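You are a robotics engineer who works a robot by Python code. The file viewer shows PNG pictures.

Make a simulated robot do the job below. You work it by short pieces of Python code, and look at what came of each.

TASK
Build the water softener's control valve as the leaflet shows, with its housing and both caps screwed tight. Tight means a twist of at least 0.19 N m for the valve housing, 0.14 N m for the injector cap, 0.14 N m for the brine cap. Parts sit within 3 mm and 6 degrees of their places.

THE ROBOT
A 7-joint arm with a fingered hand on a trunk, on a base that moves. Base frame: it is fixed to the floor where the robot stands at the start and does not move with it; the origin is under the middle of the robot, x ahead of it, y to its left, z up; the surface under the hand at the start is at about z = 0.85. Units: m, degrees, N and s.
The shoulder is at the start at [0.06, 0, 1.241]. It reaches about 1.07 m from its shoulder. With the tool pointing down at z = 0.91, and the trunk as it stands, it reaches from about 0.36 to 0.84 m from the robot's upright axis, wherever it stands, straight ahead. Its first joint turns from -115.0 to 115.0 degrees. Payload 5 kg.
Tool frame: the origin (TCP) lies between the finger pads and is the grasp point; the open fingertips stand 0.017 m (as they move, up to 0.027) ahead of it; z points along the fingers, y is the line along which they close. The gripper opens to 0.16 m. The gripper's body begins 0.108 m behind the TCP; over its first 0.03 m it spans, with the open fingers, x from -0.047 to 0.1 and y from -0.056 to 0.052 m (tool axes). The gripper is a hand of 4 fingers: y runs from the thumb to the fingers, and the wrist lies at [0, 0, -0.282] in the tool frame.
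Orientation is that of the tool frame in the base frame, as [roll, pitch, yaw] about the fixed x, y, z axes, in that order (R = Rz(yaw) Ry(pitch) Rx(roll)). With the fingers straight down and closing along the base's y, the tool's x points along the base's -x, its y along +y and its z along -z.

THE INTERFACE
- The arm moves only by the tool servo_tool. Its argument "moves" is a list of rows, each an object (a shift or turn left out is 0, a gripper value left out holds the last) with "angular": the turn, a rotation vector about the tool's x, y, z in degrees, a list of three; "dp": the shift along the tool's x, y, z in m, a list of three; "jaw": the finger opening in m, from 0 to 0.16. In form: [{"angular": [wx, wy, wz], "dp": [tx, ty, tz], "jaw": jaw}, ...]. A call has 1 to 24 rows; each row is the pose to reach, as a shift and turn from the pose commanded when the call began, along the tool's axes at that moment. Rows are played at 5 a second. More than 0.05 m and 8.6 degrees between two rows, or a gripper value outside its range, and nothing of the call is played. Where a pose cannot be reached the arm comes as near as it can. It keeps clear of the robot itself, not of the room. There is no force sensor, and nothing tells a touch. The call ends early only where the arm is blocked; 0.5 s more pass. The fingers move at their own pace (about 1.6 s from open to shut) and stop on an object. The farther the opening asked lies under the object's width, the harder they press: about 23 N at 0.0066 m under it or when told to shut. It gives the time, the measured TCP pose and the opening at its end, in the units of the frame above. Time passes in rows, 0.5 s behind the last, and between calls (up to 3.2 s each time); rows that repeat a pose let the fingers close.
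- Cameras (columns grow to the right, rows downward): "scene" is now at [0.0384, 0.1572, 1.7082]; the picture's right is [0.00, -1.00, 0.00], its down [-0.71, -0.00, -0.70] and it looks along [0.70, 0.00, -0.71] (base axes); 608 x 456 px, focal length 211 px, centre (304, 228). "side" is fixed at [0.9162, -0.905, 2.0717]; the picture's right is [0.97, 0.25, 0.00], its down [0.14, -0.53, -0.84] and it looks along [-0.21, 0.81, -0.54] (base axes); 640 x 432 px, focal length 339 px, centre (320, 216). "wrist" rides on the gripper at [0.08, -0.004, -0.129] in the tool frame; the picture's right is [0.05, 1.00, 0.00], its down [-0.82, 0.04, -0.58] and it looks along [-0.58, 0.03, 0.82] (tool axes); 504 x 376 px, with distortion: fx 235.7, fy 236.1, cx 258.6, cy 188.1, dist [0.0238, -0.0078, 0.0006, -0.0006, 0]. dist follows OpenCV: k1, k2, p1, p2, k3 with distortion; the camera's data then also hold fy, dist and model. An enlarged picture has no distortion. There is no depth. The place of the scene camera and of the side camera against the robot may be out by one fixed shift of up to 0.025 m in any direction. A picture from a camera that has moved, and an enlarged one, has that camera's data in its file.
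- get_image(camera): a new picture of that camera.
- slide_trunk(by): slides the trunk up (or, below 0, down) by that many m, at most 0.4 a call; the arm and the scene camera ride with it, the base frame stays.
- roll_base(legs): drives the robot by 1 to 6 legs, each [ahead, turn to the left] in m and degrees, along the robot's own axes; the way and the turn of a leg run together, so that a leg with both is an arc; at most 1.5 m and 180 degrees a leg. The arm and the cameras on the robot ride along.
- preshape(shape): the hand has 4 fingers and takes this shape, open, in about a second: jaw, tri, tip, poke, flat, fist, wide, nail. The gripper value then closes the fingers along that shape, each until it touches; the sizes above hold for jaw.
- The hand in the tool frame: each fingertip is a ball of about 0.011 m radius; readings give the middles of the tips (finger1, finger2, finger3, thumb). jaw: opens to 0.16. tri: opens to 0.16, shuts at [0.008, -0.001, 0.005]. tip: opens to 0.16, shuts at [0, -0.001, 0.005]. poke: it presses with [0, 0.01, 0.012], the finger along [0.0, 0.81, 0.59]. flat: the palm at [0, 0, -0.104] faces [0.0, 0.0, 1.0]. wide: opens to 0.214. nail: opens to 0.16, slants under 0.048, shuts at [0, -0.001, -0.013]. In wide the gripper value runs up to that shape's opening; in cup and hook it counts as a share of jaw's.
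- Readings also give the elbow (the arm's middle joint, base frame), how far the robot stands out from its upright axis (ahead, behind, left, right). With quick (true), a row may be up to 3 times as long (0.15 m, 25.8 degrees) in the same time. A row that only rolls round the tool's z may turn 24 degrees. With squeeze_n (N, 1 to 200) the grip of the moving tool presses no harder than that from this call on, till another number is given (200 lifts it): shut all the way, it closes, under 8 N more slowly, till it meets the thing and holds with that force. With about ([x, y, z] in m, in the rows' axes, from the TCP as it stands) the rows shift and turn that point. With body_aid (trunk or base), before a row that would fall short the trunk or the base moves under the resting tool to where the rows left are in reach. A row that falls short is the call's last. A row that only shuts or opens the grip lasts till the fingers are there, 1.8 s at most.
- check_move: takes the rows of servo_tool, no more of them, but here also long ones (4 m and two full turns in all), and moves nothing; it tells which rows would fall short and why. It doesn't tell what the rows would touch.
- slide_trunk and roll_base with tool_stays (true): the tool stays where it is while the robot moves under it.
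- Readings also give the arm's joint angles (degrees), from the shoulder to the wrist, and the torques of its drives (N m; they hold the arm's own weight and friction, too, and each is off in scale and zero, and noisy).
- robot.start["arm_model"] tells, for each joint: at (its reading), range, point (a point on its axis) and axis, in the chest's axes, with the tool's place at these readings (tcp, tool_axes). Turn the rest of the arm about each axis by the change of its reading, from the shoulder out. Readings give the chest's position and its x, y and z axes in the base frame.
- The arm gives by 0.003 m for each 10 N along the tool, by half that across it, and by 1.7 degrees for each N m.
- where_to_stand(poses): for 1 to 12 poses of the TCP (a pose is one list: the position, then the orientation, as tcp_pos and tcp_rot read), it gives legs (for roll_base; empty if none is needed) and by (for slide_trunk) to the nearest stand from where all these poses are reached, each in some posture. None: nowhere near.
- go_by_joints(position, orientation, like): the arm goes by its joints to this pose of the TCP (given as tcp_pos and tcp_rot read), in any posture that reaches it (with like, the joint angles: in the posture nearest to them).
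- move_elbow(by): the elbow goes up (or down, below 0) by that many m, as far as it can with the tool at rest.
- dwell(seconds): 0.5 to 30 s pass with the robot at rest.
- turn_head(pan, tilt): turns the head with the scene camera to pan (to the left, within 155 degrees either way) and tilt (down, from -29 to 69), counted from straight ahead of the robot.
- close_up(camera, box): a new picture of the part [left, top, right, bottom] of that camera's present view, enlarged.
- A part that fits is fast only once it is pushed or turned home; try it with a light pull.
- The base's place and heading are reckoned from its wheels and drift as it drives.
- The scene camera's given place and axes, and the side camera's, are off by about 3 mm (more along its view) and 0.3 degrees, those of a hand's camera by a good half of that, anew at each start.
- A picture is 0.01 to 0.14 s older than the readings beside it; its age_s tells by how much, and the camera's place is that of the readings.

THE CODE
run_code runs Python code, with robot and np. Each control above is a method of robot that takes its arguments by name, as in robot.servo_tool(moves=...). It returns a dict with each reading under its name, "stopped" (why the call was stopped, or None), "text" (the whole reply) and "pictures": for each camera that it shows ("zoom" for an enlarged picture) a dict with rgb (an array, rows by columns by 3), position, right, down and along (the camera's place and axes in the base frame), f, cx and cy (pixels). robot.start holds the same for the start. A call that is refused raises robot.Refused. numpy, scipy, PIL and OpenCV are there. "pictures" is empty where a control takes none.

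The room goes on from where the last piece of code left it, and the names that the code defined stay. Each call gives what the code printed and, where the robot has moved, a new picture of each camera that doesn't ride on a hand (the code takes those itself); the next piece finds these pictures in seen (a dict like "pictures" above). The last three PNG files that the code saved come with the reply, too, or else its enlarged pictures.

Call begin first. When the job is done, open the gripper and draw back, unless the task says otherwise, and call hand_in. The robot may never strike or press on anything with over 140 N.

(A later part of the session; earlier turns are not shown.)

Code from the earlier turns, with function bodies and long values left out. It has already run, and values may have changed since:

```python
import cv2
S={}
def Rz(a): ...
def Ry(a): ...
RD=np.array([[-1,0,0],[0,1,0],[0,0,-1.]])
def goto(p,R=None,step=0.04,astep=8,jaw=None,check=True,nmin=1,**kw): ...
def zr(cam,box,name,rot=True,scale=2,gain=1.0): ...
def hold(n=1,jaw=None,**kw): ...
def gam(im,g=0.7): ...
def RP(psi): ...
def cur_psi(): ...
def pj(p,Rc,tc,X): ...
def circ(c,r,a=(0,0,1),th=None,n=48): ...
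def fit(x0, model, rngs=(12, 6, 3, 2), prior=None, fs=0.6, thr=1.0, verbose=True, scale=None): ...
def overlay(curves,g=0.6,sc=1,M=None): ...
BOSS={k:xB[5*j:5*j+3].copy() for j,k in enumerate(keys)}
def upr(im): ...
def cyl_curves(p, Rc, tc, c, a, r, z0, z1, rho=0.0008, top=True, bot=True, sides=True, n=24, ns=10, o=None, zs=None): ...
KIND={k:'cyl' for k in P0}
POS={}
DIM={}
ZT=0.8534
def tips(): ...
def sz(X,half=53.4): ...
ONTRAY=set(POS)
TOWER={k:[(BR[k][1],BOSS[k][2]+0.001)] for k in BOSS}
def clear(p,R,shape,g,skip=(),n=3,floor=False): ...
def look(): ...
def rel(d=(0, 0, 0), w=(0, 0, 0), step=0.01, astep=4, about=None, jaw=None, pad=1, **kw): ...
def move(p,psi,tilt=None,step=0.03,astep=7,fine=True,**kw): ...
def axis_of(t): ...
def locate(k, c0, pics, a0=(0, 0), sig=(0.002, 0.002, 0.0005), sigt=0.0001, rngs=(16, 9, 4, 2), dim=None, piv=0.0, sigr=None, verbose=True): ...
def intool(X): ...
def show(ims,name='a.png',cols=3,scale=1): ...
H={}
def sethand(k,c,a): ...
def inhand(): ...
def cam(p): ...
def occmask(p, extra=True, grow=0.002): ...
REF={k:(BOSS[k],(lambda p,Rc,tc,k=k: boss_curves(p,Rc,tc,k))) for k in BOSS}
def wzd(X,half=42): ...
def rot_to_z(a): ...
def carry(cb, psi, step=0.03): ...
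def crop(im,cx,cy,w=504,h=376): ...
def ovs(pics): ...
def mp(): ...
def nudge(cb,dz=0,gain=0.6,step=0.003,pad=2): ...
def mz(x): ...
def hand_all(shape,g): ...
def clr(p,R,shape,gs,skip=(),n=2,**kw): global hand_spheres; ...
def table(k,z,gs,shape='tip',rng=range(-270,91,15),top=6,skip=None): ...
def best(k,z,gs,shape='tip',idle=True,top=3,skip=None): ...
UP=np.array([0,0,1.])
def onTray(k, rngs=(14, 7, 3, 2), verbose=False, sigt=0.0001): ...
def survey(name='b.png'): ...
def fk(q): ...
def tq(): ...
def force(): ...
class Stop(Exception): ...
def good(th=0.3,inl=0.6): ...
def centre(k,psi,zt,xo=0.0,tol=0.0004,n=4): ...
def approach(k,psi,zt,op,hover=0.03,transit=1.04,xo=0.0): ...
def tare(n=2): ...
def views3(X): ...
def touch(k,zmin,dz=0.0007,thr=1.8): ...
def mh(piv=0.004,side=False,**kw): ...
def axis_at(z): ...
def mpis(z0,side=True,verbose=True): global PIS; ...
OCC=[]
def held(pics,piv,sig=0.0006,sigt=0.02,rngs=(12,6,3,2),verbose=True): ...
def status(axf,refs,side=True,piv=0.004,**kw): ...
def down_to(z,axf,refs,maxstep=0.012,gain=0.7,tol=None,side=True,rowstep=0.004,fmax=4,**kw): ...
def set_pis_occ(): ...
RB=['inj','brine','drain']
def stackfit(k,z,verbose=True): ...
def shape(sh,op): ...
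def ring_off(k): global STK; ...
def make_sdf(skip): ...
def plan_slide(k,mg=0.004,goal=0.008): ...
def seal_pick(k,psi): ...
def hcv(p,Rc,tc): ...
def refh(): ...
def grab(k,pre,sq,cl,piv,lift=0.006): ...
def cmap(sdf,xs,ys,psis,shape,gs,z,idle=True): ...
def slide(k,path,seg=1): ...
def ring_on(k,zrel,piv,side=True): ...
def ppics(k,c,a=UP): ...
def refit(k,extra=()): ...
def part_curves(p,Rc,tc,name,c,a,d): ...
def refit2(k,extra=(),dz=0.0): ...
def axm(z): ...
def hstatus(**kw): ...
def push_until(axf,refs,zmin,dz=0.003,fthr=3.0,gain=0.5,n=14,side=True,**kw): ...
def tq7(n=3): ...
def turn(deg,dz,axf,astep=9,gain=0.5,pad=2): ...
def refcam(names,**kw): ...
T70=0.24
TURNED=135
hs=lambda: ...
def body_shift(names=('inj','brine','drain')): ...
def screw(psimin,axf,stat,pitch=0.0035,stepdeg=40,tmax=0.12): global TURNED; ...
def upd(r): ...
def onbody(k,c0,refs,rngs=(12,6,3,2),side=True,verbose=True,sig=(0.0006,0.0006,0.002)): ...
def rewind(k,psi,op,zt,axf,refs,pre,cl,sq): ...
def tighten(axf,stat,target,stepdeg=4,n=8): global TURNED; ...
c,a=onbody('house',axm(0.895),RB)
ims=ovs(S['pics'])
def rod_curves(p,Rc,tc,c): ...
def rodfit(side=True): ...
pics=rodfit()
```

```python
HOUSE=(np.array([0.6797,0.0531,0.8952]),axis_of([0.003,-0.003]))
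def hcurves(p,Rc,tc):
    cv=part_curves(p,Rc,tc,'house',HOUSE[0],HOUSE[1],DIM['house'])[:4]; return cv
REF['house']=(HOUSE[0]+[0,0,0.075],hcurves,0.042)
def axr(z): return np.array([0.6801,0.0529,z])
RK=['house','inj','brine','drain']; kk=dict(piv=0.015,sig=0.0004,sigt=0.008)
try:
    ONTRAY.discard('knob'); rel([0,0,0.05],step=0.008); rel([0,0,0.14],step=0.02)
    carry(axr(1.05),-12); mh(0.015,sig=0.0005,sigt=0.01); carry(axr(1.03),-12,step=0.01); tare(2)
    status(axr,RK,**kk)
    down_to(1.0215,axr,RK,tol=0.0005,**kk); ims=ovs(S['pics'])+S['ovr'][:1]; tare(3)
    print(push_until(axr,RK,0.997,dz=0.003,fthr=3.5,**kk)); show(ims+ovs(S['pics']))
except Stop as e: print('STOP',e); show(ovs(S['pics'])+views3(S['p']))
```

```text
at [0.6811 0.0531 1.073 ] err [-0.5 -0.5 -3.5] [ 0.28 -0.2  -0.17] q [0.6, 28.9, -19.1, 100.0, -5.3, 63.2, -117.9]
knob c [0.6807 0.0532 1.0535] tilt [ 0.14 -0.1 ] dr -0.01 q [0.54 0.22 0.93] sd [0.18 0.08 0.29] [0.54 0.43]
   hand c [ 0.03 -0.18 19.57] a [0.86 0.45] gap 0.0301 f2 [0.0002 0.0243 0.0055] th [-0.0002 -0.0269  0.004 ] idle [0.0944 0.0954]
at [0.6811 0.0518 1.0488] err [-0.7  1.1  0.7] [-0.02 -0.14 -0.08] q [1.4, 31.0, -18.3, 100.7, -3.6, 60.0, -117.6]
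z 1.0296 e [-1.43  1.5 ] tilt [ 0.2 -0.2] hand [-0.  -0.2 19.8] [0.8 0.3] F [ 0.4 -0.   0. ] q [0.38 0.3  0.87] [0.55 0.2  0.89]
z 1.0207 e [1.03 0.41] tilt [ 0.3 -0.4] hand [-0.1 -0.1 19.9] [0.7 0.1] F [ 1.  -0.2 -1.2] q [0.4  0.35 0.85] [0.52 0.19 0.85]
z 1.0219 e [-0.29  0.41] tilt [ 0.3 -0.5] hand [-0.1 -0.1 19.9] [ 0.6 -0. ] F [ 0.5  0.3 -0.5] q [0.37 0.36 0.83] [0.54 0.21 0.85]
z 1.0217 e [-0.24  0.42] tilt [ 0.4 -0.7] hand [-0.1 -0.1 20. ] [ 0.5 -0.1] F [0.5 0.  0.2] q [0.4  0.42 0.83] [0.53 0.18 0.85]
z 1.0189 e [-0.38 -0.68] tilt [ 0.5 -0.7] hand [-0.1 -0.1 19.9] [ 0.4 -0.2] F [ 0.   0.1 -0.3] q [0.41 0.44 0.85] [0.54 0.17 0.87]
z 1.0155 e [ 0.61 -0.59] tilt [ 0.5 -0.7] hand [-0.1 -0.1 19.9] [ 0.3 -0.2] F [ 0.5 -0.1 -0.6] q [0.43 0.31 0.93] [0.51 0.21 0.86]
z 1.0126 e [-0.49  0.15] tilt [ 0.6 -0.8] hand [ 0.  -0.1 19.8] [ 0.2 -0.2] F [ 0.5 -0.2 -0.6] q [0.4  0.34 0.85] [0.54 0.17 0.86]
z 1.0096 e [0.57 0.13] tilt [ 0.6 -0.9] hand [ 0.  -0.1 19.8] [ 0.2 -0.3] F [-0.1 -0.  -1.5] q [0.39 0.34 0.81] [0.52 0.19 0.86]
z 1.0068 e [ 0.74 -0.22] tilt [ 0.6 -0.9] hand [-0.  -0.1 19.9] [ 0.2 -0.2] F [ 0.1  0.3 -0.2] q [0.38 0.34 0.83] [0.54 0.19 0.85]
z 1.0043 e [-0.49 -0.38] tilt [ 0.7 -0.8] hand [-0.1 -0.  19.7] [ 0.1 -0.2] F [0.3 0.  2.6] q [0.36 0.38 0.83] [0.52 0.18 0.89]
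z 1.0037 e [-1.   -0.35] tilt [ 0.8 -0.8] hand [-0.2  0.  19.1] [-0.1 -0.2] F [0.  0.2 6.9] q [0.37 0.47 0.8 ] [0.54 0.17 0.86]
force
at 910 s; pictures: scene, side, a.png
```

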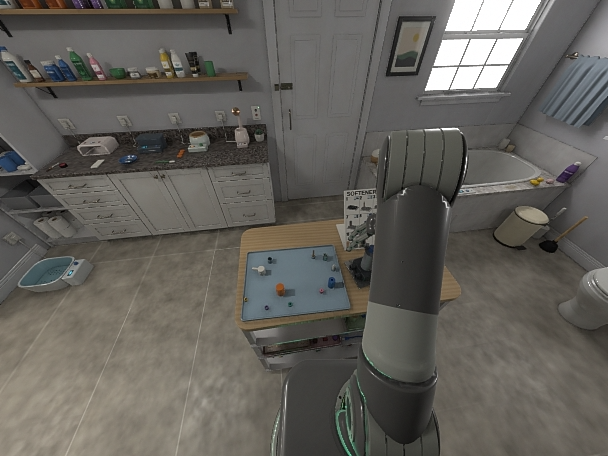

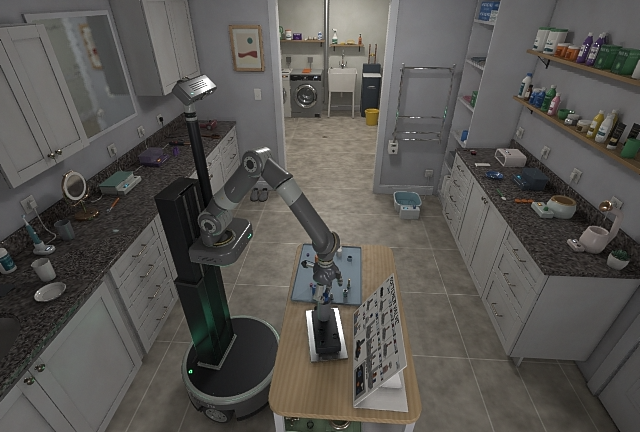

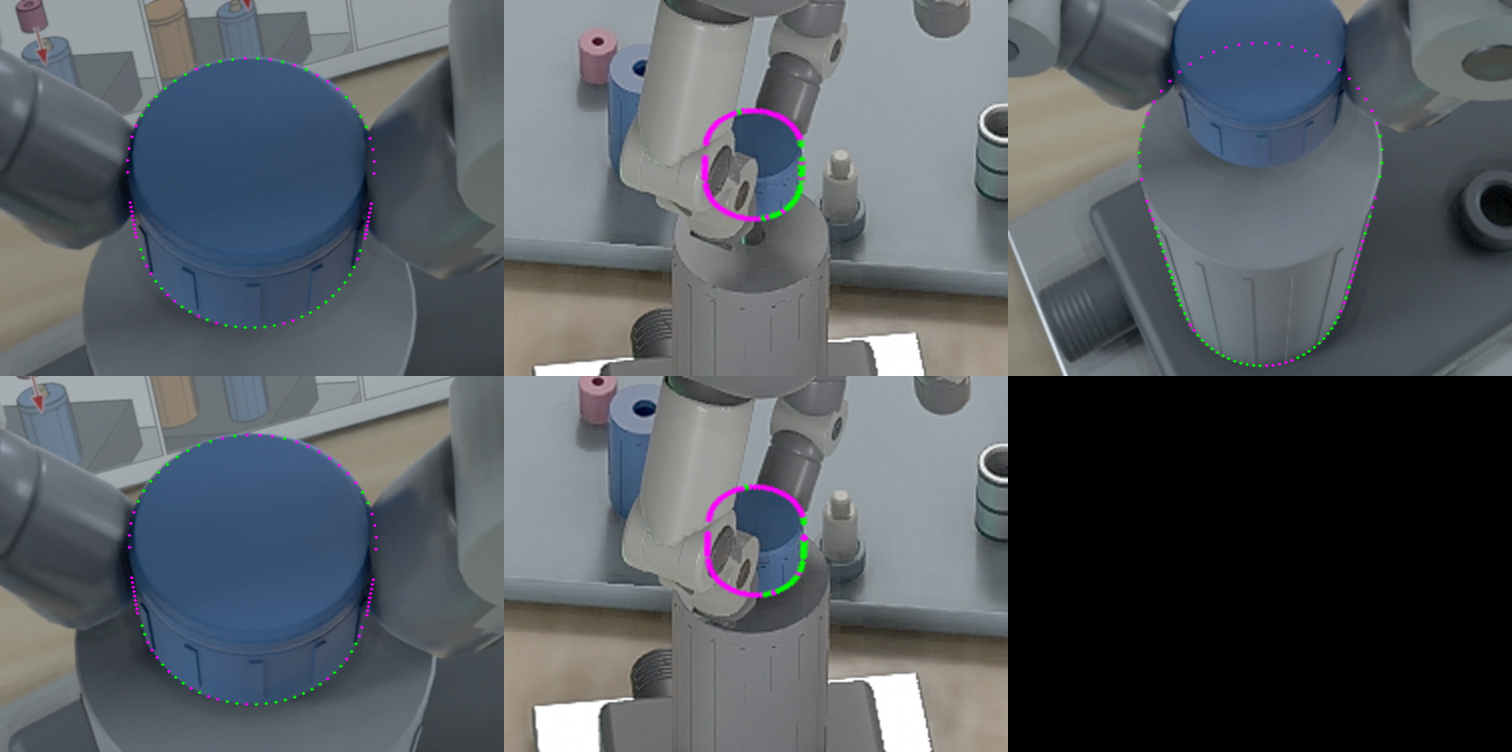

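```python
hold(3,jaw=0.016,squeeze_n=20); look(); status(axr,RK,**kk)
for dz in [-0.002,-0.002,0.003,0.003,0.002,0.002]:
    c,a=inhand(); e=axr(c[2])-c
    rel([e[0]*0.4,e[1]*0.4,dz],step=0.001,pad=2); print(dz,end=' '); status(axr,RK,**kk)
show(ovs(S['pics']))
```

```text
z 1.0038 e [-0.94 -0.34] tilt [ 0.9 -0.9] hand [-0.1  0.1 18.7] [-0.2 -0.2] F [-0.8 -0.4  7.1] q [0.3  0.41 0.84] [0.53 0.15 0.86]
-0.002 z 1.0037 e [-0.12  0.26] tilt [ 0.9 -0.9] hand [-0.1  0.1 18.3] [-0.3 -0.3] F [ 0.6  0.2 11.2] q [0.38 0.48 0.9 ] [0.52 0.18 0.87]
-0.002 z 1.0040 e [-0.26  0.45] tilt [ 0.8 -1.1] hand [-0.2  0.  17.8] [-0.3 -0.3] F [ 0.6  1.  15.8] q [0.37 0.54 0.85] [0.52 0.15 0.88]
0.003 z 1.0044 e [0.39 0.19] tilt [ 0.9 -1.2] hand [ 0.   0.1 17.8] [-0.4 -0.4] F [1.2 0.2 9.9] q [0.3  0.32 0.9 ] [0.49 0.17 0.88]
0.003 z 1.0048 e [ 1.01 -0.12] tilt [ 1.1 -1.2] hand [ 0.2  0.  18. ] [-0.4 -0.4] F [0.2 0.1 5.4] q [0.37 0.42 0.84] [0.53 0.17 0.87]
0.002 z 1.0048 e [0.93 0.38] tilt [ 1.2 -1.3] hand [ 0.2  0.1 18.3] [-0.5 -0.6] F [-0.6  0.5  1. ] q [0.36 0.26 0.78] [0.52 0.2  0.87]
0.002 z 1.0064 e [0.3  0.35] tilt [ 1.3 -1.5] hand [ 0.4 -0.1 18.7] [-0.5 -0.6] F [-0.3  0.5 -4.4] q [0.38 0.37 0.89] [0.52 0.19 0.87]
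at 918 s; pictures: scene, side, a.png
```

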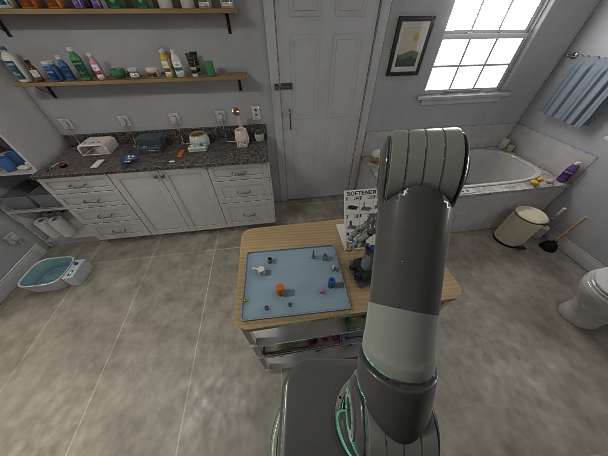

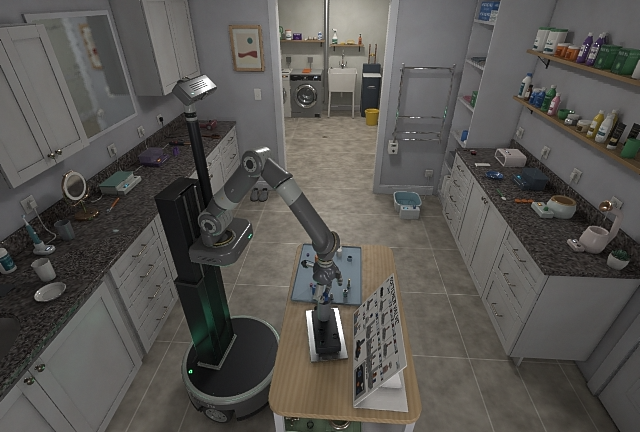

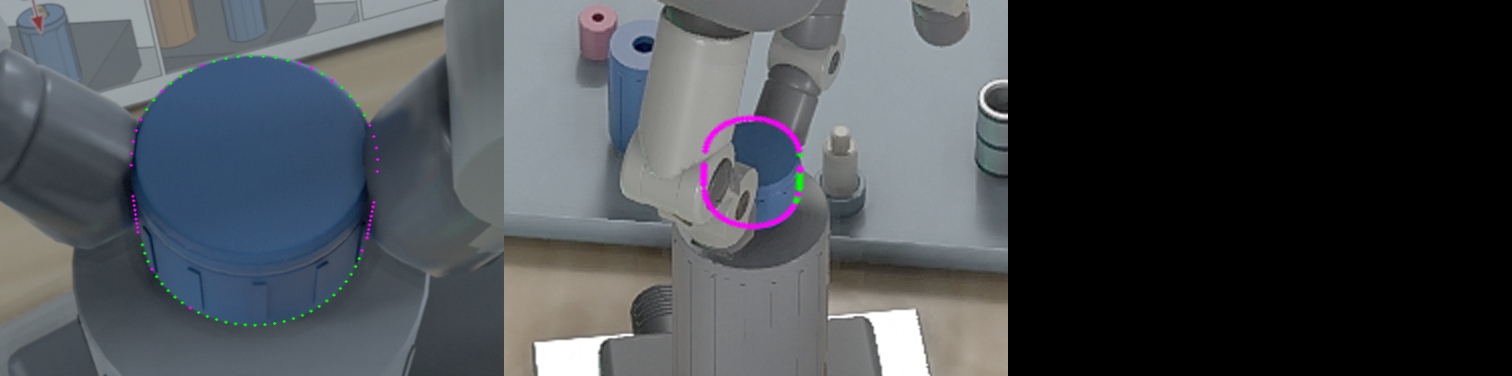

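```python
for dz in [-0.003,-0.003]:
    c,a=inhand(); e=axr(c[2])-c
    rel([e[0]*0.4,e[1]*0.4,dz],step=0.001,pad=2); status(axr,RK,**kk)
rel([0,0,0.002],step=0.001); hold(3,jaw=0.05,squeeze_n=200); H.clear()
rel([0,0,0.05],step=0.01)
TOWER['main']=[(0.0278,0.9975),(0.0168,1.0245)]
c,a=onbody('knob',axr(1.004),RK); ims=ovs(S['pics']); KNOB=(c,a)
move([0.66,-0.05,1.10],5,fine=False); hold(2,jaw=0.10)
look(); goto([0.70,-0.07,1.06],Rz(10)@Ry(-25)@RD,step=0.02); look()
show(ims+[upr(gam(S['w']['rgb']))])
```

```text
z 1.0045 e [-0.24  0.01] tilt [ 1.2 -1.5] hand [ 0.1 -0.1 18.6] [-0.5 -0.8] F [0.1 0.2 1.3] q [0.38 0.3  0.87] [0.51 0.19 0.85]
z 1.0044 e [-0.49  0.05] tilt [ 1.1 -1.6] hand [ 0.   0.  18.4] [-0.5 -0.9] F [-0.5  0.4  7.8] q [0.36 0.42 0.88] [0.54 0.15 0.87]
knob c [0.6796 0.0528 1.004 ] tilt [ 0.42 -0.47] dr 0.13 q [0.73 0.35 0.93] sd [0.1  0.07 0.19] [0.5  0.32]
at [ 0.6611 -0.0533  1.1012] err [-1.1  3.3 -1.2] [ 0.07 -0.19 -0.22] q [13.6, 28.0, -16.6, 96.6, -9.2, 66.8, -144.8]
at 929 s; pictures: scene, side, a.png
```

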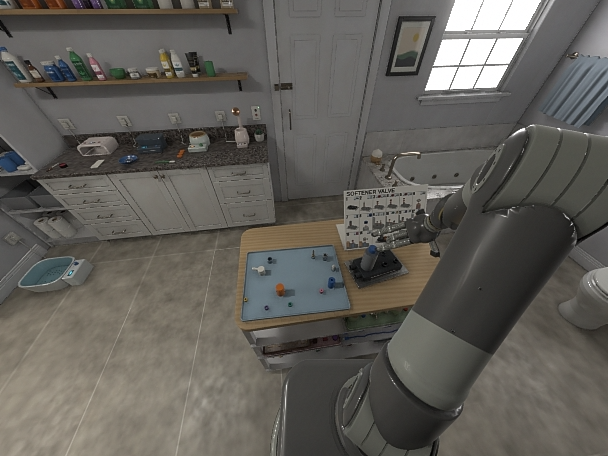

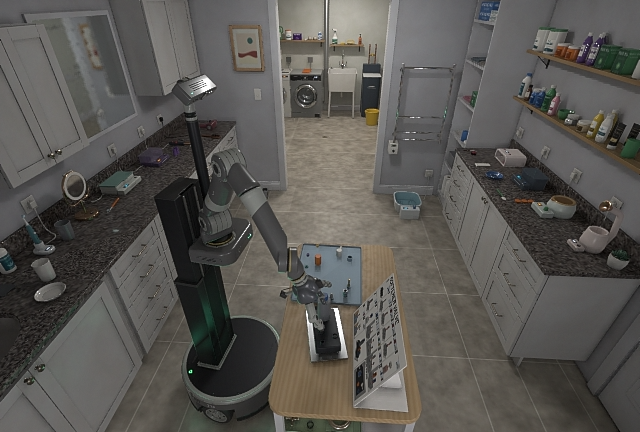

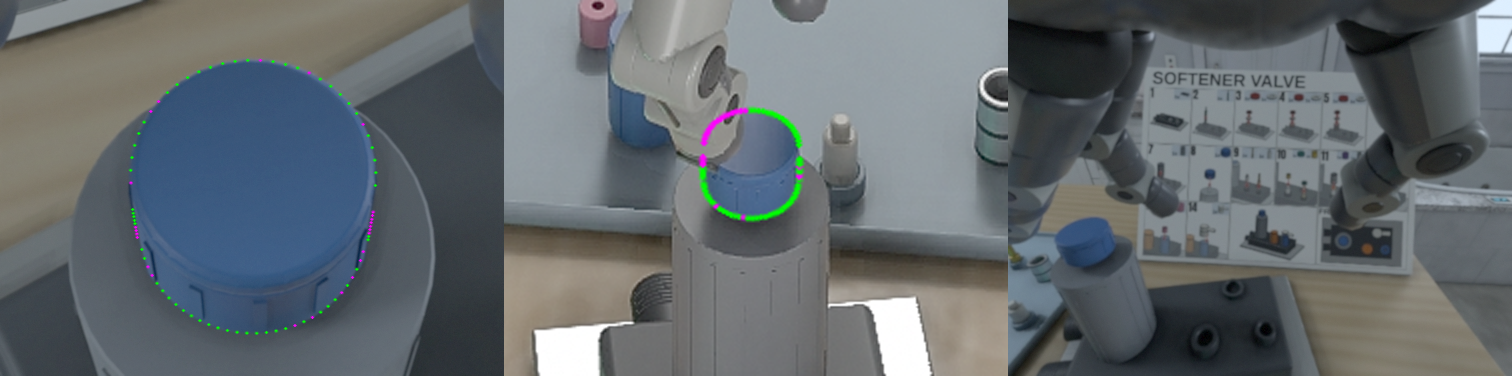

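```python
def zb(u,v,name,half=42):
    u,v=504-u,376-v
    return zr('wrist',[u-half,v-half*0.746,u+half,v+half*0.746],name,gain=1.5)
lp1=zb(1268-1008,233,'a.png',48); lp2=zb(1274-1008,175,'b.png',48); lp3=zb(1358-1008,240,'c.png',48)
```

```text
at 929 s; pictures: a.png, b.png, c.png
```

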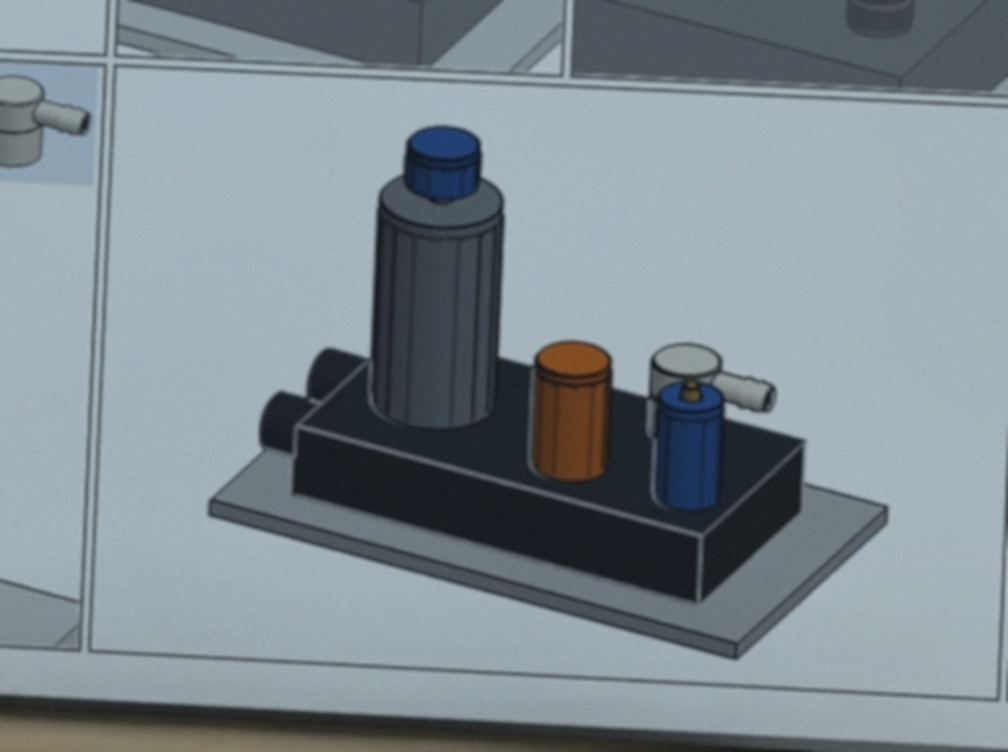

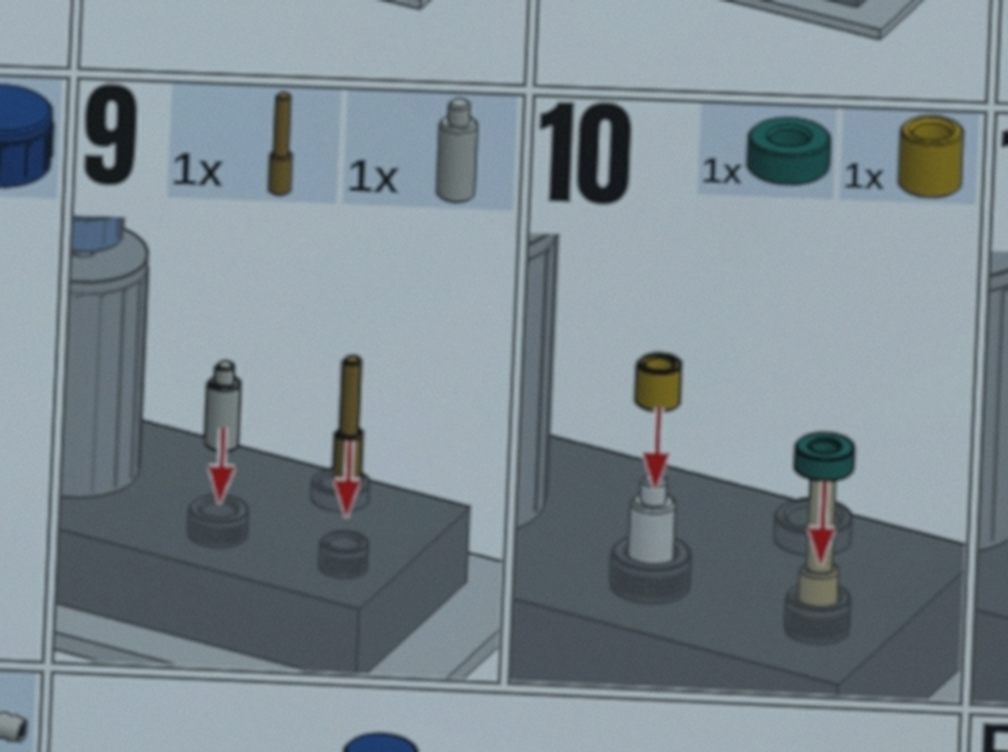

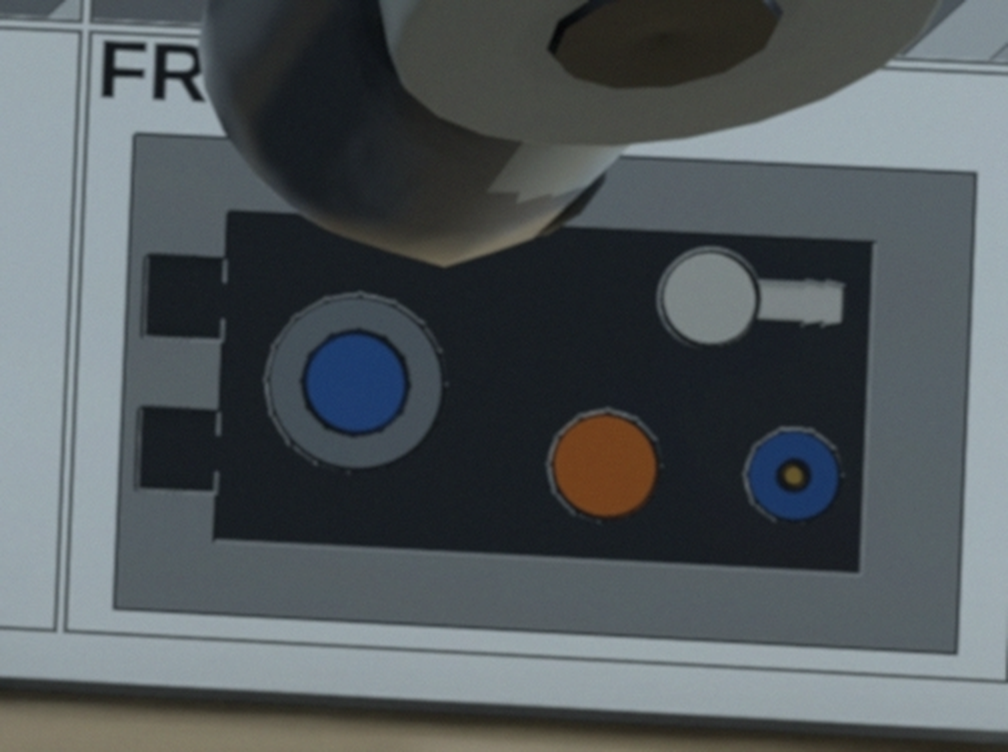

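```python
goto([0.66,-0.06,1.12],RP(5),step=0.02); S['psi']=5; look()
ZB=0.8948
def bestat(X,z,gs,shape='tip',skip=(),th=8,idle=True):
    res=[]
    for psi in range(-300,60,5):
        if idle: c=clr(np.r_[X[:2],z],RP(psi),shape,gs,skip=skip)[0]
        else: c=min(clear(np.r_[X[:2],z],RP(psi),shape,g,skip=skip)[0] for g in gs)
        res.append((psi,c))
    runs=[];cur=[]
    for ps,c in res+[(999,(-99,'',''))]:
        if c[0]>=th: cur.append((ps,c))
        elif cur: b=max(cur,key=lambda t:t[1][0]); runs.append('%d..%d (best %d: %d %s/%s)'%((cur[0][0],cur[-1][0],b[0])+b[1])); cur=[]
    print(skip,shape,'z %.3f'%z,' | '.join(runs))
bestat(BOSS['inj'],0.925,[0.03,0.01],skip=['inj'])
bestat(BOSS['brine'],0.935,[0.03,0.004],skip=['brine'])
bestat(BOSS['drain'],0.915,[0.03,0.01],skip=['drain'])
bestat(POS['throat'],ZT+0.030,[0.03,0.01],skip=['throat'],th=6)
bestat(POS['brass'],ZT+0.040,[0.025,0.004],skip=['brass'],th=6)
bestat(POS['teal'],ZT+0.001,[0.03,0.012],'nail',skip=['teal'],th=5)
bestat(POS['yel'],ZT+0.02,[0.026,0.01],skip=['yel'],th=0)
bestat(POS['yel'],ZT+0.001,[0.026,0.01],'nail',skip=['yel'],th=-2)
bestat(POS['pur'],ZT+0.02,[0.028,0.01],skip=['pur'],th=4)
bestat(POS['pur'],ZT+0.001,[0.028,0.01],'nail',skip=['pur'],th=4)
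```

```text
['inj'] tip z 0.925 -295..-220 (best -290: 13 Tmain/f32) | -130..-55 (best -125: 13 body/f20)
['brine'] tip z 0.935 -300..-25 (best -300: 23 body/f20) | 50..55 (best 55: 22 Tmain/f31)
['drain'] tip z 0.915 
['throat'] tip z 0.883 -240..-230 (best -240: 7 screen/th1) | -110..-110 (best -110: 8 bluecap/th1) | 35..40 (best 35: 6 rim/th0)
['brass'] tip z 0.893 -300..-245 (best -285: 34 screen/th0) | -215..-210 (best -215: 11 screen/f21) | -165..-150 (best -155: 13 screen/f21) | -140..55 (best -80: 28 rim/f1in)
['teal'] nail z 0.854 -155..-150 (best -155: 14 pink/f10)
['yel'] tip z 0.873 -265..-265 (best -265: 0 rim/f1in)
['yel'] nail z 0.854 
['pur'] tip z 0.873 -285..-280 (best -285: 4 rim/f20) | -245..-225 (best -230: 6 rim/f20) | -200..-200 (best -200: 5 teal/f1in) | -165..-165 (best -165: 4 orange/f1in) | -60..-50 (best -50: 6 rim/th0)
['pur'] nail z 0.854
at 930 s; pictures: scene, side
```

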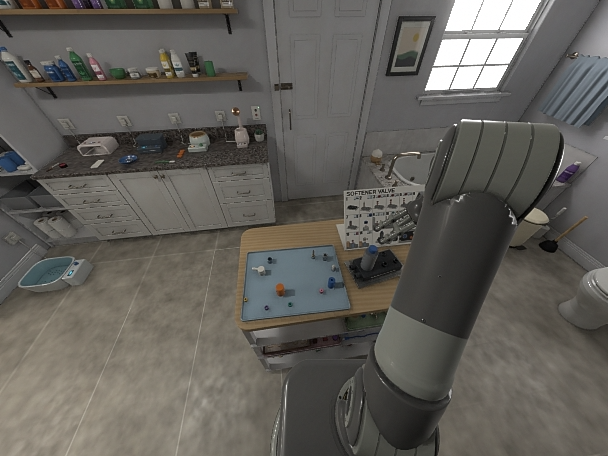

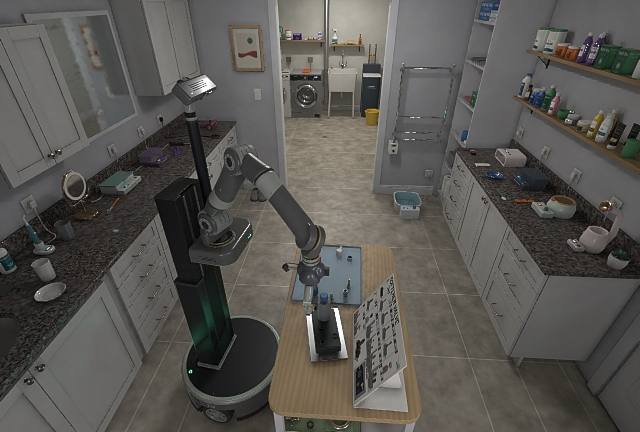

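```python
for ps in (-50,-55,-60,-65,-70): print(ps,clr(np.r_[BOSS['inj'][:2],0.925],RP(ps),'tip',[0.03,0.01],skip=['inj'],n=3))
S['pin_bot']=False; S['pin_z0']=0.013
try:
    hold(2,jaw=0.026,squeeze_n=200)
    move([0.66,0.25,1.10],-30,fine=False)
    approach('brass',-60,0.040,0.026,hover=0.04,transit=1.04)
    show(ovs(S['pics'])+views3(POS['brass']))
except Stop as e: print('STOP',e); show(ovs(S['pics'])+views3(S['p']))
```

```text
-50 [(4, 'Tmain', 'f12'), (13, 'body', 'f20'), (27, 'leaf', 'f30')]
-55 [(9, 'Tmain', 'f12'), (13, 'body', 'f20'), (25, 'leaf', 'f30')]
-60 [(13, 'Tmain', 'f12'), (13, 'body', 'f20'), (23, 'leaf', 'f30')]
-65 [(13, 'body', 'f20'), (18, 'Tmain', 'cam'), (22, 'leaf', 'f30')]
-70 [(13, 'body', 'f20'), (16, 'Tmain', 'cam'), (21, 'Tdrain', 'f3in')]
at [0.6606 0.2534 1.1007] err [-0.6 -3.4 -0.7] [-0.02  0.    0.02] q [-17.6, 21.9, -13.7, 105.5, -10.5, 62.5, -73.9]
at [0.7452 0.2942 1.0703] err [1.6 1.6 0.4] [ 0.21  0.12 -0.12] q [-21.9, 36.3, -17.9, 88.0, -6.2, 67.4, -45.9]
high [-0.5 -1.6  0. ] [0.61 0.24 0.95]
at [0.7471 0.297  0.9334] err [-0.3 -1.2  0. ] [-0.23  0.08 -0.08] q [-19.8, 48.1, -15.2, 89.8, 2.9, 51.5, -44.1]
hover [-0.5  0.2 -0.1] [0.57 0.32 0.95]
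 e [-0.81  0.15 -5.34] lev [-0.09  0.04  0.29] q [0.6  0.29 0.93] F [-0.  -0.2 -0.2]
 e [ 0.24  0.24 -0.95] lev [-0.14  0.05  0.36] q [0.63 0.27 0.98] F [-0.8 -0.3 -0.4]
 e [0.13 0.17 0.3 ] lev [-0.11 -0.02  0.36] q [0.61 0.17 0.93] F [ 0.1 -0.3 -0.4]
at 944 s; pictures: scene, side, a.png
```

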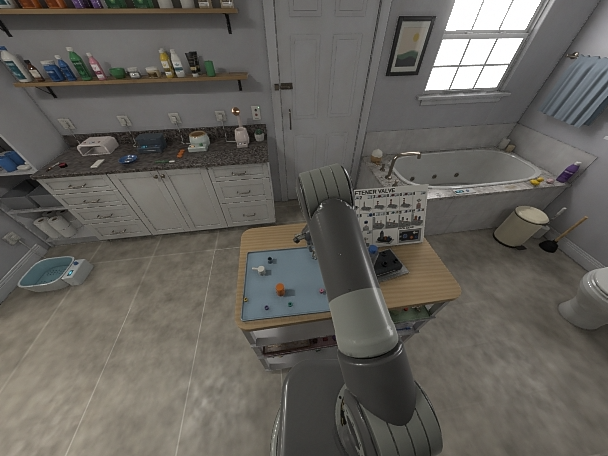

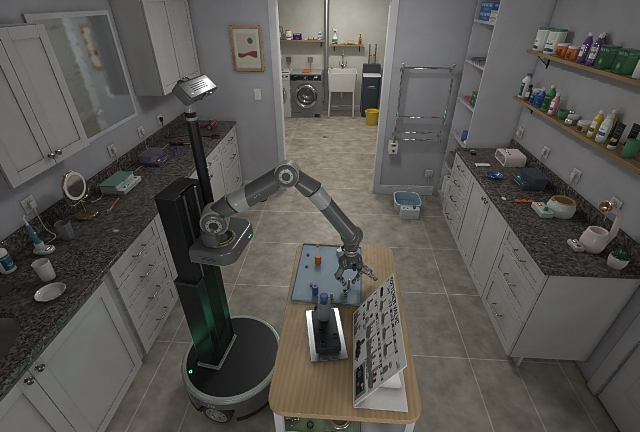

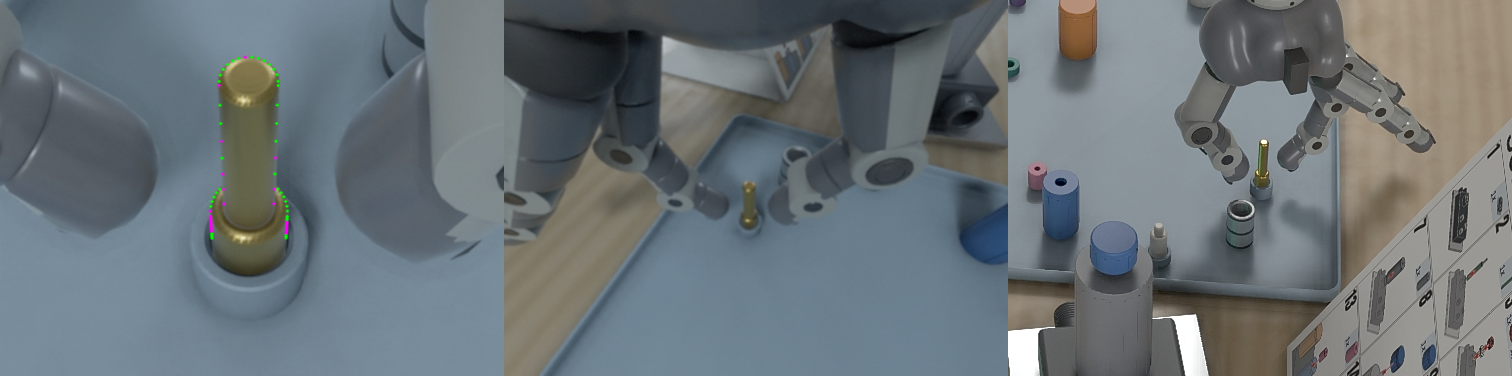

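```python
def cross(k,zt,piv):
    pics=ppics(k,POS[k])+[sz(POS[k]+[0,0,0.02])]
    for p in pics: p['occ']=occmask(p,False,0.001)
    c,a=locate(k,POS[k],pics,sig=(0.001,0.001,0.0008),sigt=0.01 if KIND[k]=='pin' else 1e-4,piv=0.005,rngs=(8,4,2)); S['pics']=pics
    print('  pinch offset',np.round(intool(c+a*piv)*1000,2)); return c,a
try:
    c,a=cross('brass',0.04,0.035); ims=ovs(S['pics'])
    hold(2,jaw=0.016); hold(5,jaw=0.0,squeeze_n=5); hold(3); print(tips()); look()
    c,a=cross('brass',0.04,0.035); sethand('brass',c,a); ims+=ovs(S['pics']); OCC.clear()
    rel([0,0,0.02],step=0.003,pad=2); S['pin_bot']=True; S['pin_z0']=0.003
    mh(0.035,side=True,sig=0.0008,sigt=0.05,rngs=(20,10,5,2)); ims+=ovs(S['pics']); show(ims,cols=4,scale=0.9)
except Stop as e: print('STOP',e); show(ovs(S['pics'])+views3(S['p']))
```

```text
brass c [0.7472 0.2958 0.853 ] tilt [0.15 0.08] dr -0.03 q [0.69 0.4  0.74] sd [0.13 0.21 0.25] [0.18 0.26]
  pinch offset [-0.08  0.15  4.94]
gap 0.0099 f2 [0.0001 0.0109 0.0051] th [ 0.0005 -0.0164  0.0027] idle [0.0996 0.0997]
brass c [0.7469 0.2956 0.8532] tilt [-1.05 -0.69] dr 0.01 q [0.32 0.52 0.87] sd [0.23 0.4  0.26] [0.27 0.45]
  pinch offset [-0.21 -1.05  4.98]
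brass c [0.7467 0.2941 0.8724] tilt [0.24 0.53] dr -0.05 q [0.52 0.41 0.76] sd [0.08 0.11 0.2 ] [0.1  0.13]
   hand c [-0.36 -1.53 39.61] a [0.57 0.57] gap 0.0098 f2 [0.0001 0.0109 0.0051] th [ 0.0005 -0.0164  0.0027] idle [0.0996 0.0997]
at 950 s; pictures: scene, side, a.png
```

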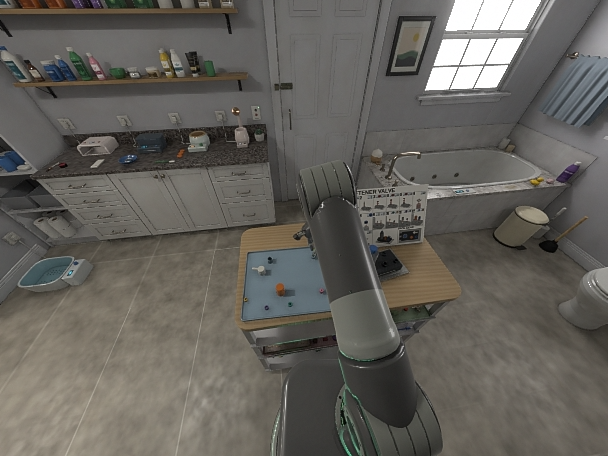

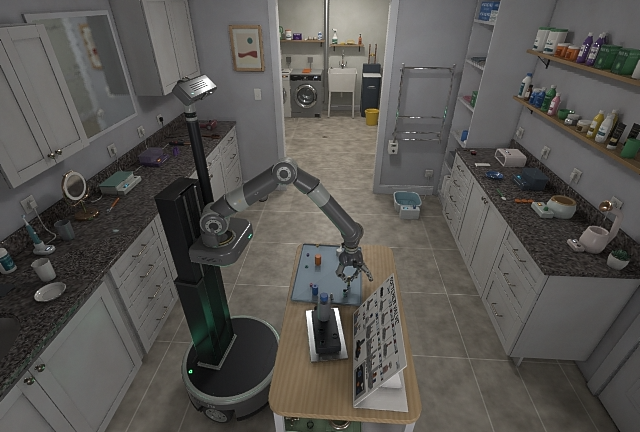

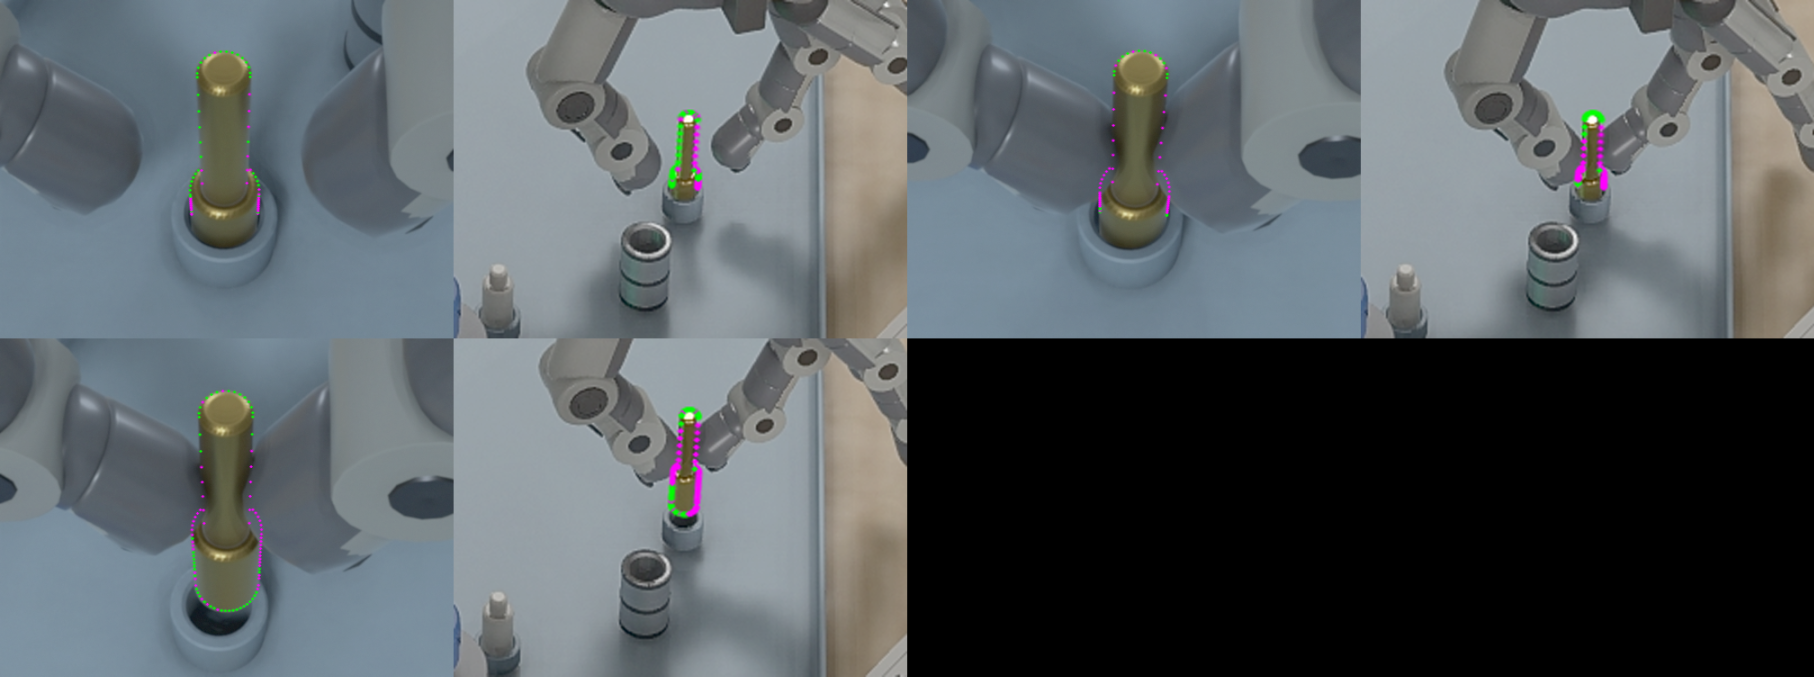

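```python
def axb(k): return lambda z: np.r_[BOSS[k][:2],z]
_occ=occmask
def occmask(p,extra=True,grow=0.002):
    m=_occ(p,extra,grow).astype(np.uint8)
    if p.get('k')!='house' and S.get('towerocc',True):
        Rc,tc=cam(p)
        for r,z0,z1 in ((0.029,0.895,0.998),(0.018,1.003,1.025)):
            P=np.vstack([circ(axm(z),r,UP,n=36)[0] for z in(z0,z1)])
            if p['cam']=='wrist' and ((P-tc)@Rc[:,2]).min()>0.01 and np.linalg.norm((tc-axm(1))[:2])<np.linalg.norm((tc-S['p'])[:2])+0.0:
                uv=np.clip(pj(p,Rc,tc,P),-2e4,2e4); cv2.fillConvexPoly(m,cv2.convexHull(uv.astype(np.int32)),1)
    return m>0
RS=['inj','brine','drain']; kb=dict(piv=0.035,sig=0.0004,sigt=0.015)
try:
    ONTRAY.discard('brass'); rel([0,0,0.05],step=0.01); rel([0,0,0.13],step=0.02)
    carry(axb('brine')(1.05),-60); mh(0.035,sig=0.0005,sigt=0.02)
    carry(axb('brine')(0.935),-60,step=0.015); tare(2)
    status(axb('brine'),RS,**kb); ims=ovs(S['pics'])
    down_to(0.9085,axb('brine'),RS,tol=0.0005,**kb); show(ims+ovs(S['pics'])+S['ovr'],cols=4,scale=0.9)
except Stop as e: print('STOP',e); show(ovs(S['pics'])+views3(S['p']))
```

```text
at [ 0.7088 -0.0834  1.0903] err [-0.2  2.  -0.6] [ 0.43 -0.24 -0.12] q [12.1, 37.2, -22.0, 84.4, -4.9, 72.5, -85.7]
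brass c [ 0.7076 -0.0845  1.0505] tilt [0.4  0.81] dr -0.04 q [0.49 0.24 0.76] sd [0.14 0.22 0.41] [0.13 0.16]
   hand c [-0.63 -1.72 39.78] a [0.82 0.9 ] gap 0.0098 f2 [0.0001 0.0109 0.0051] th [ 0.0005 -0.0164  0.0027] idle [0.0996 0.0997]
at [ 0.7076 -0.0777  0.974 ] err [ 0.9 -3.6  0.8] [-0.44  0.32 -0.17] q [15.2, 45.4, -17.7, 88.2, 3.4, 57.6, -84.0]
z 0.9340 e [ 0.02 -2.22] tilt [-0.1 -0.5] hand [-0.6 -1.9 39.9] [0.6 1.1] F [-0.4  0.2 -0.2] q [0.54 0.4  0.89] [0.76 0.24 0.94]
z 0.9217 e [-1.14 -0.55] tilt [ 0.1 -0.4] hand [-0.6 -1.9 39.8] [0.7 1.1] F [ 0.1  0.  -1.5] q [0.52 0.28 0.92] [0.78 0.18 0.95]
z 0.9100 e [0.4  0.97] tilt [1.8 0.9] hand [-0.8 -3.1 40.2] [0.8 3.3] F [ 0.  -0.1 -1.1] q [0.49 0.35 0.86] [0.74 0.24 0.92]
z 0.9085 e [0.94 0.18] tilt [1.1 0.4] hand [-0.8 -3.3 40.2] [0.8 3.5] F [-0.  -0.7  0.5] q [0.51 0.44 0.82] [0.64 0.2  0.91]
z 0.9091 e [0.32 0.14] tilt [ 0.  -0.1] hand [-0.7 -3.2 40. ] [0.8 3.5] F [-0.4 -0.4  0.2] q [0.49 0.42 0.81] [0.7  0.2  0.91]
at 963 s; pictures: scene, side, a.png
```

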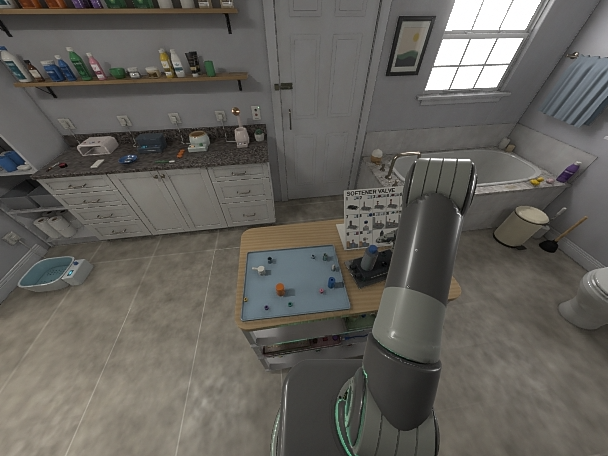

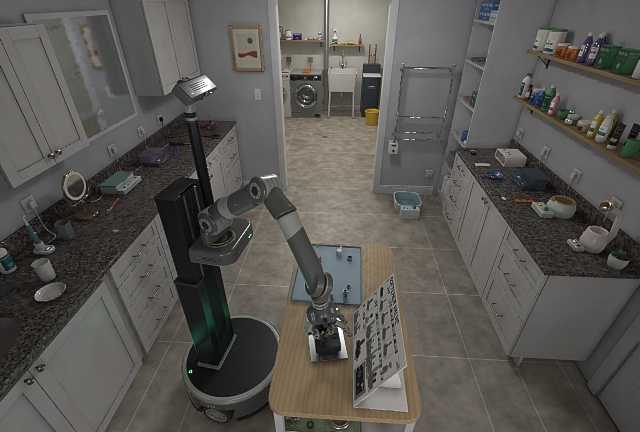

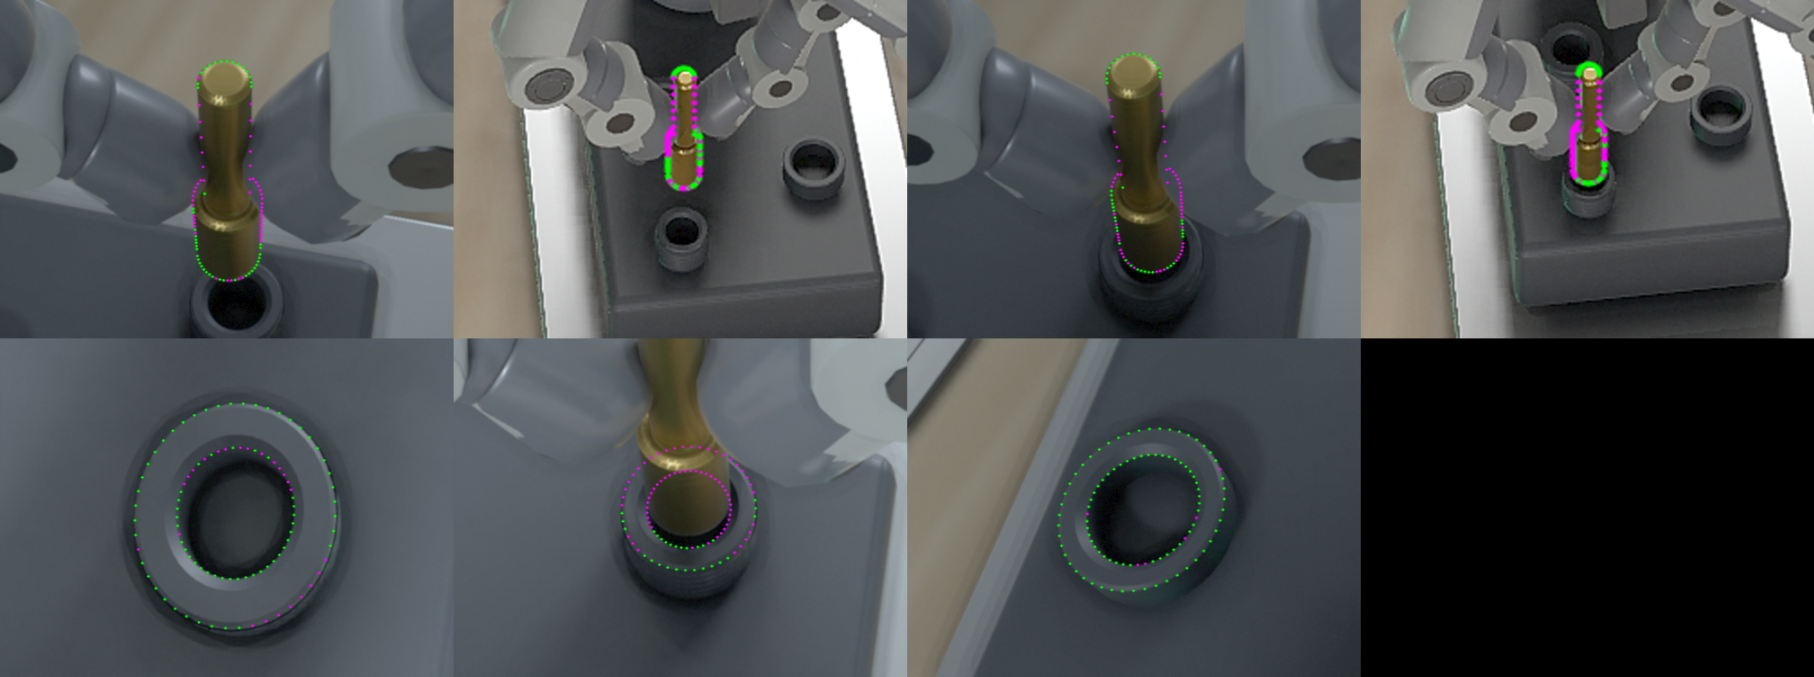

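```python
def insert_pin(k,boss,kw,fthr=2.5):
    tare(3); top=BOSS[boss][2]+0.001
    for i in range(10):
        c,a=inhand(); e=axb(boss)(c[2])-c; d=min(0.003,max(0.0012,c[2]-ZB+0.0005)); w=rot_to_z(a)
        if np.linalg.norm(w)>1.2: rel([e[0]*0.5,e[1]*0.5,-d],w*0.6,about=H['c'],step=0.002,pad=2)
        else: rel([e[0]*0.5,e[1]*0.5,-d],step=0.002,pad=2)
        zn=inhand()[0][2]; S['pin_bot']=zn>top+0.001; S['pin_z0']=max(0.003,top-zn+0.003)
        c,a,e,slip,rot,F=status(axb(boss),RS,**kw); good(0.1,0.5)
        if F[2]>fthr: return 'force'
        if slip>0.0015 or rot>4: return 'slip'
    return 'steps'
try: print(insert_pin('brass','brine',kb))
except Stop as e: print('STOP',e)
show(ovs(S['pics']))
```

```text
z 0.9052 e [0.1  0.14] tilt [ 0.3 -0.2] hand [-0.6 -3.4 40. ] [0.7 3.7] F [ 0.2 -0.4 -0.8] q [0.36 0.29 0.86] [0.62 0.25 0.9 ]
z 0.9021 e [ 0.21 -0.41] tilt [ 0.4 -0.9] hand [ 0.1 -3.3 40. ] [-0.   3.5] F [ 0.2  0.3 -0.6] q [0.42 0.35 0.81] [0.66 0.24 0.88]
z 0.8990 e [ 0.47 -0.72] tilt [ 0.8 -1.3] hand [ 0.6 -3.5 40.1] [-0.7  3.7] F [ 1.2 -0.2 -1.7] q [0.46 0.37 0.89] [0.61 0.23 0.9 ]
z 0.8954 e [ 0.15 -0.26] tilt [ 1.1 -0.1] hand [ 0.5 -3.9 40.2] [-0.9  4.5] F [ 0.4 -0.2 -0.3] q [0.45 0.24 0.84] [0.61 0.24 0.89]
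z 0.8945 e [ 0.48 -0.32] tilt [ 0.2 -0.2] hand [ 0.3 -3.5 40.2] [-0.5  3.7] F [ 1.1  0.2 -0.5] q [0.44 0.32 0.92] [0.61 0.27 0.85]
z 0.8961 e [-0.58  0.48] tilt [ 1.4 -0.3] hand [ 0.8 -4.3 39.7] [-1.3  4.7] F [-0.4 -0.1  1.7] q [0.44 0.53 0.76] [0.21 0.88 0.57]
z 0.8941 e [ 0.59 -0.27] tilt [ 1.  -0.5] hand [ 0.7 -4.3 38.8] [-1.6  4.9] F [ 0.7 -0.1  2. ] q [0.42 0.15 0.81] [0.59 0.25 0.88]
z 0.8934 e [ 0.57 -0.03] tilt [ 1.  -0.8] hand [ 0.3 -4.2 38.3] [-1.8  4.8] F [-0.9  0.2  4.9] q [0.39 0.43 0.8 ] [0.58 0.21 0.89]
force
at 970 s; pictures: scene, side, a.png
```

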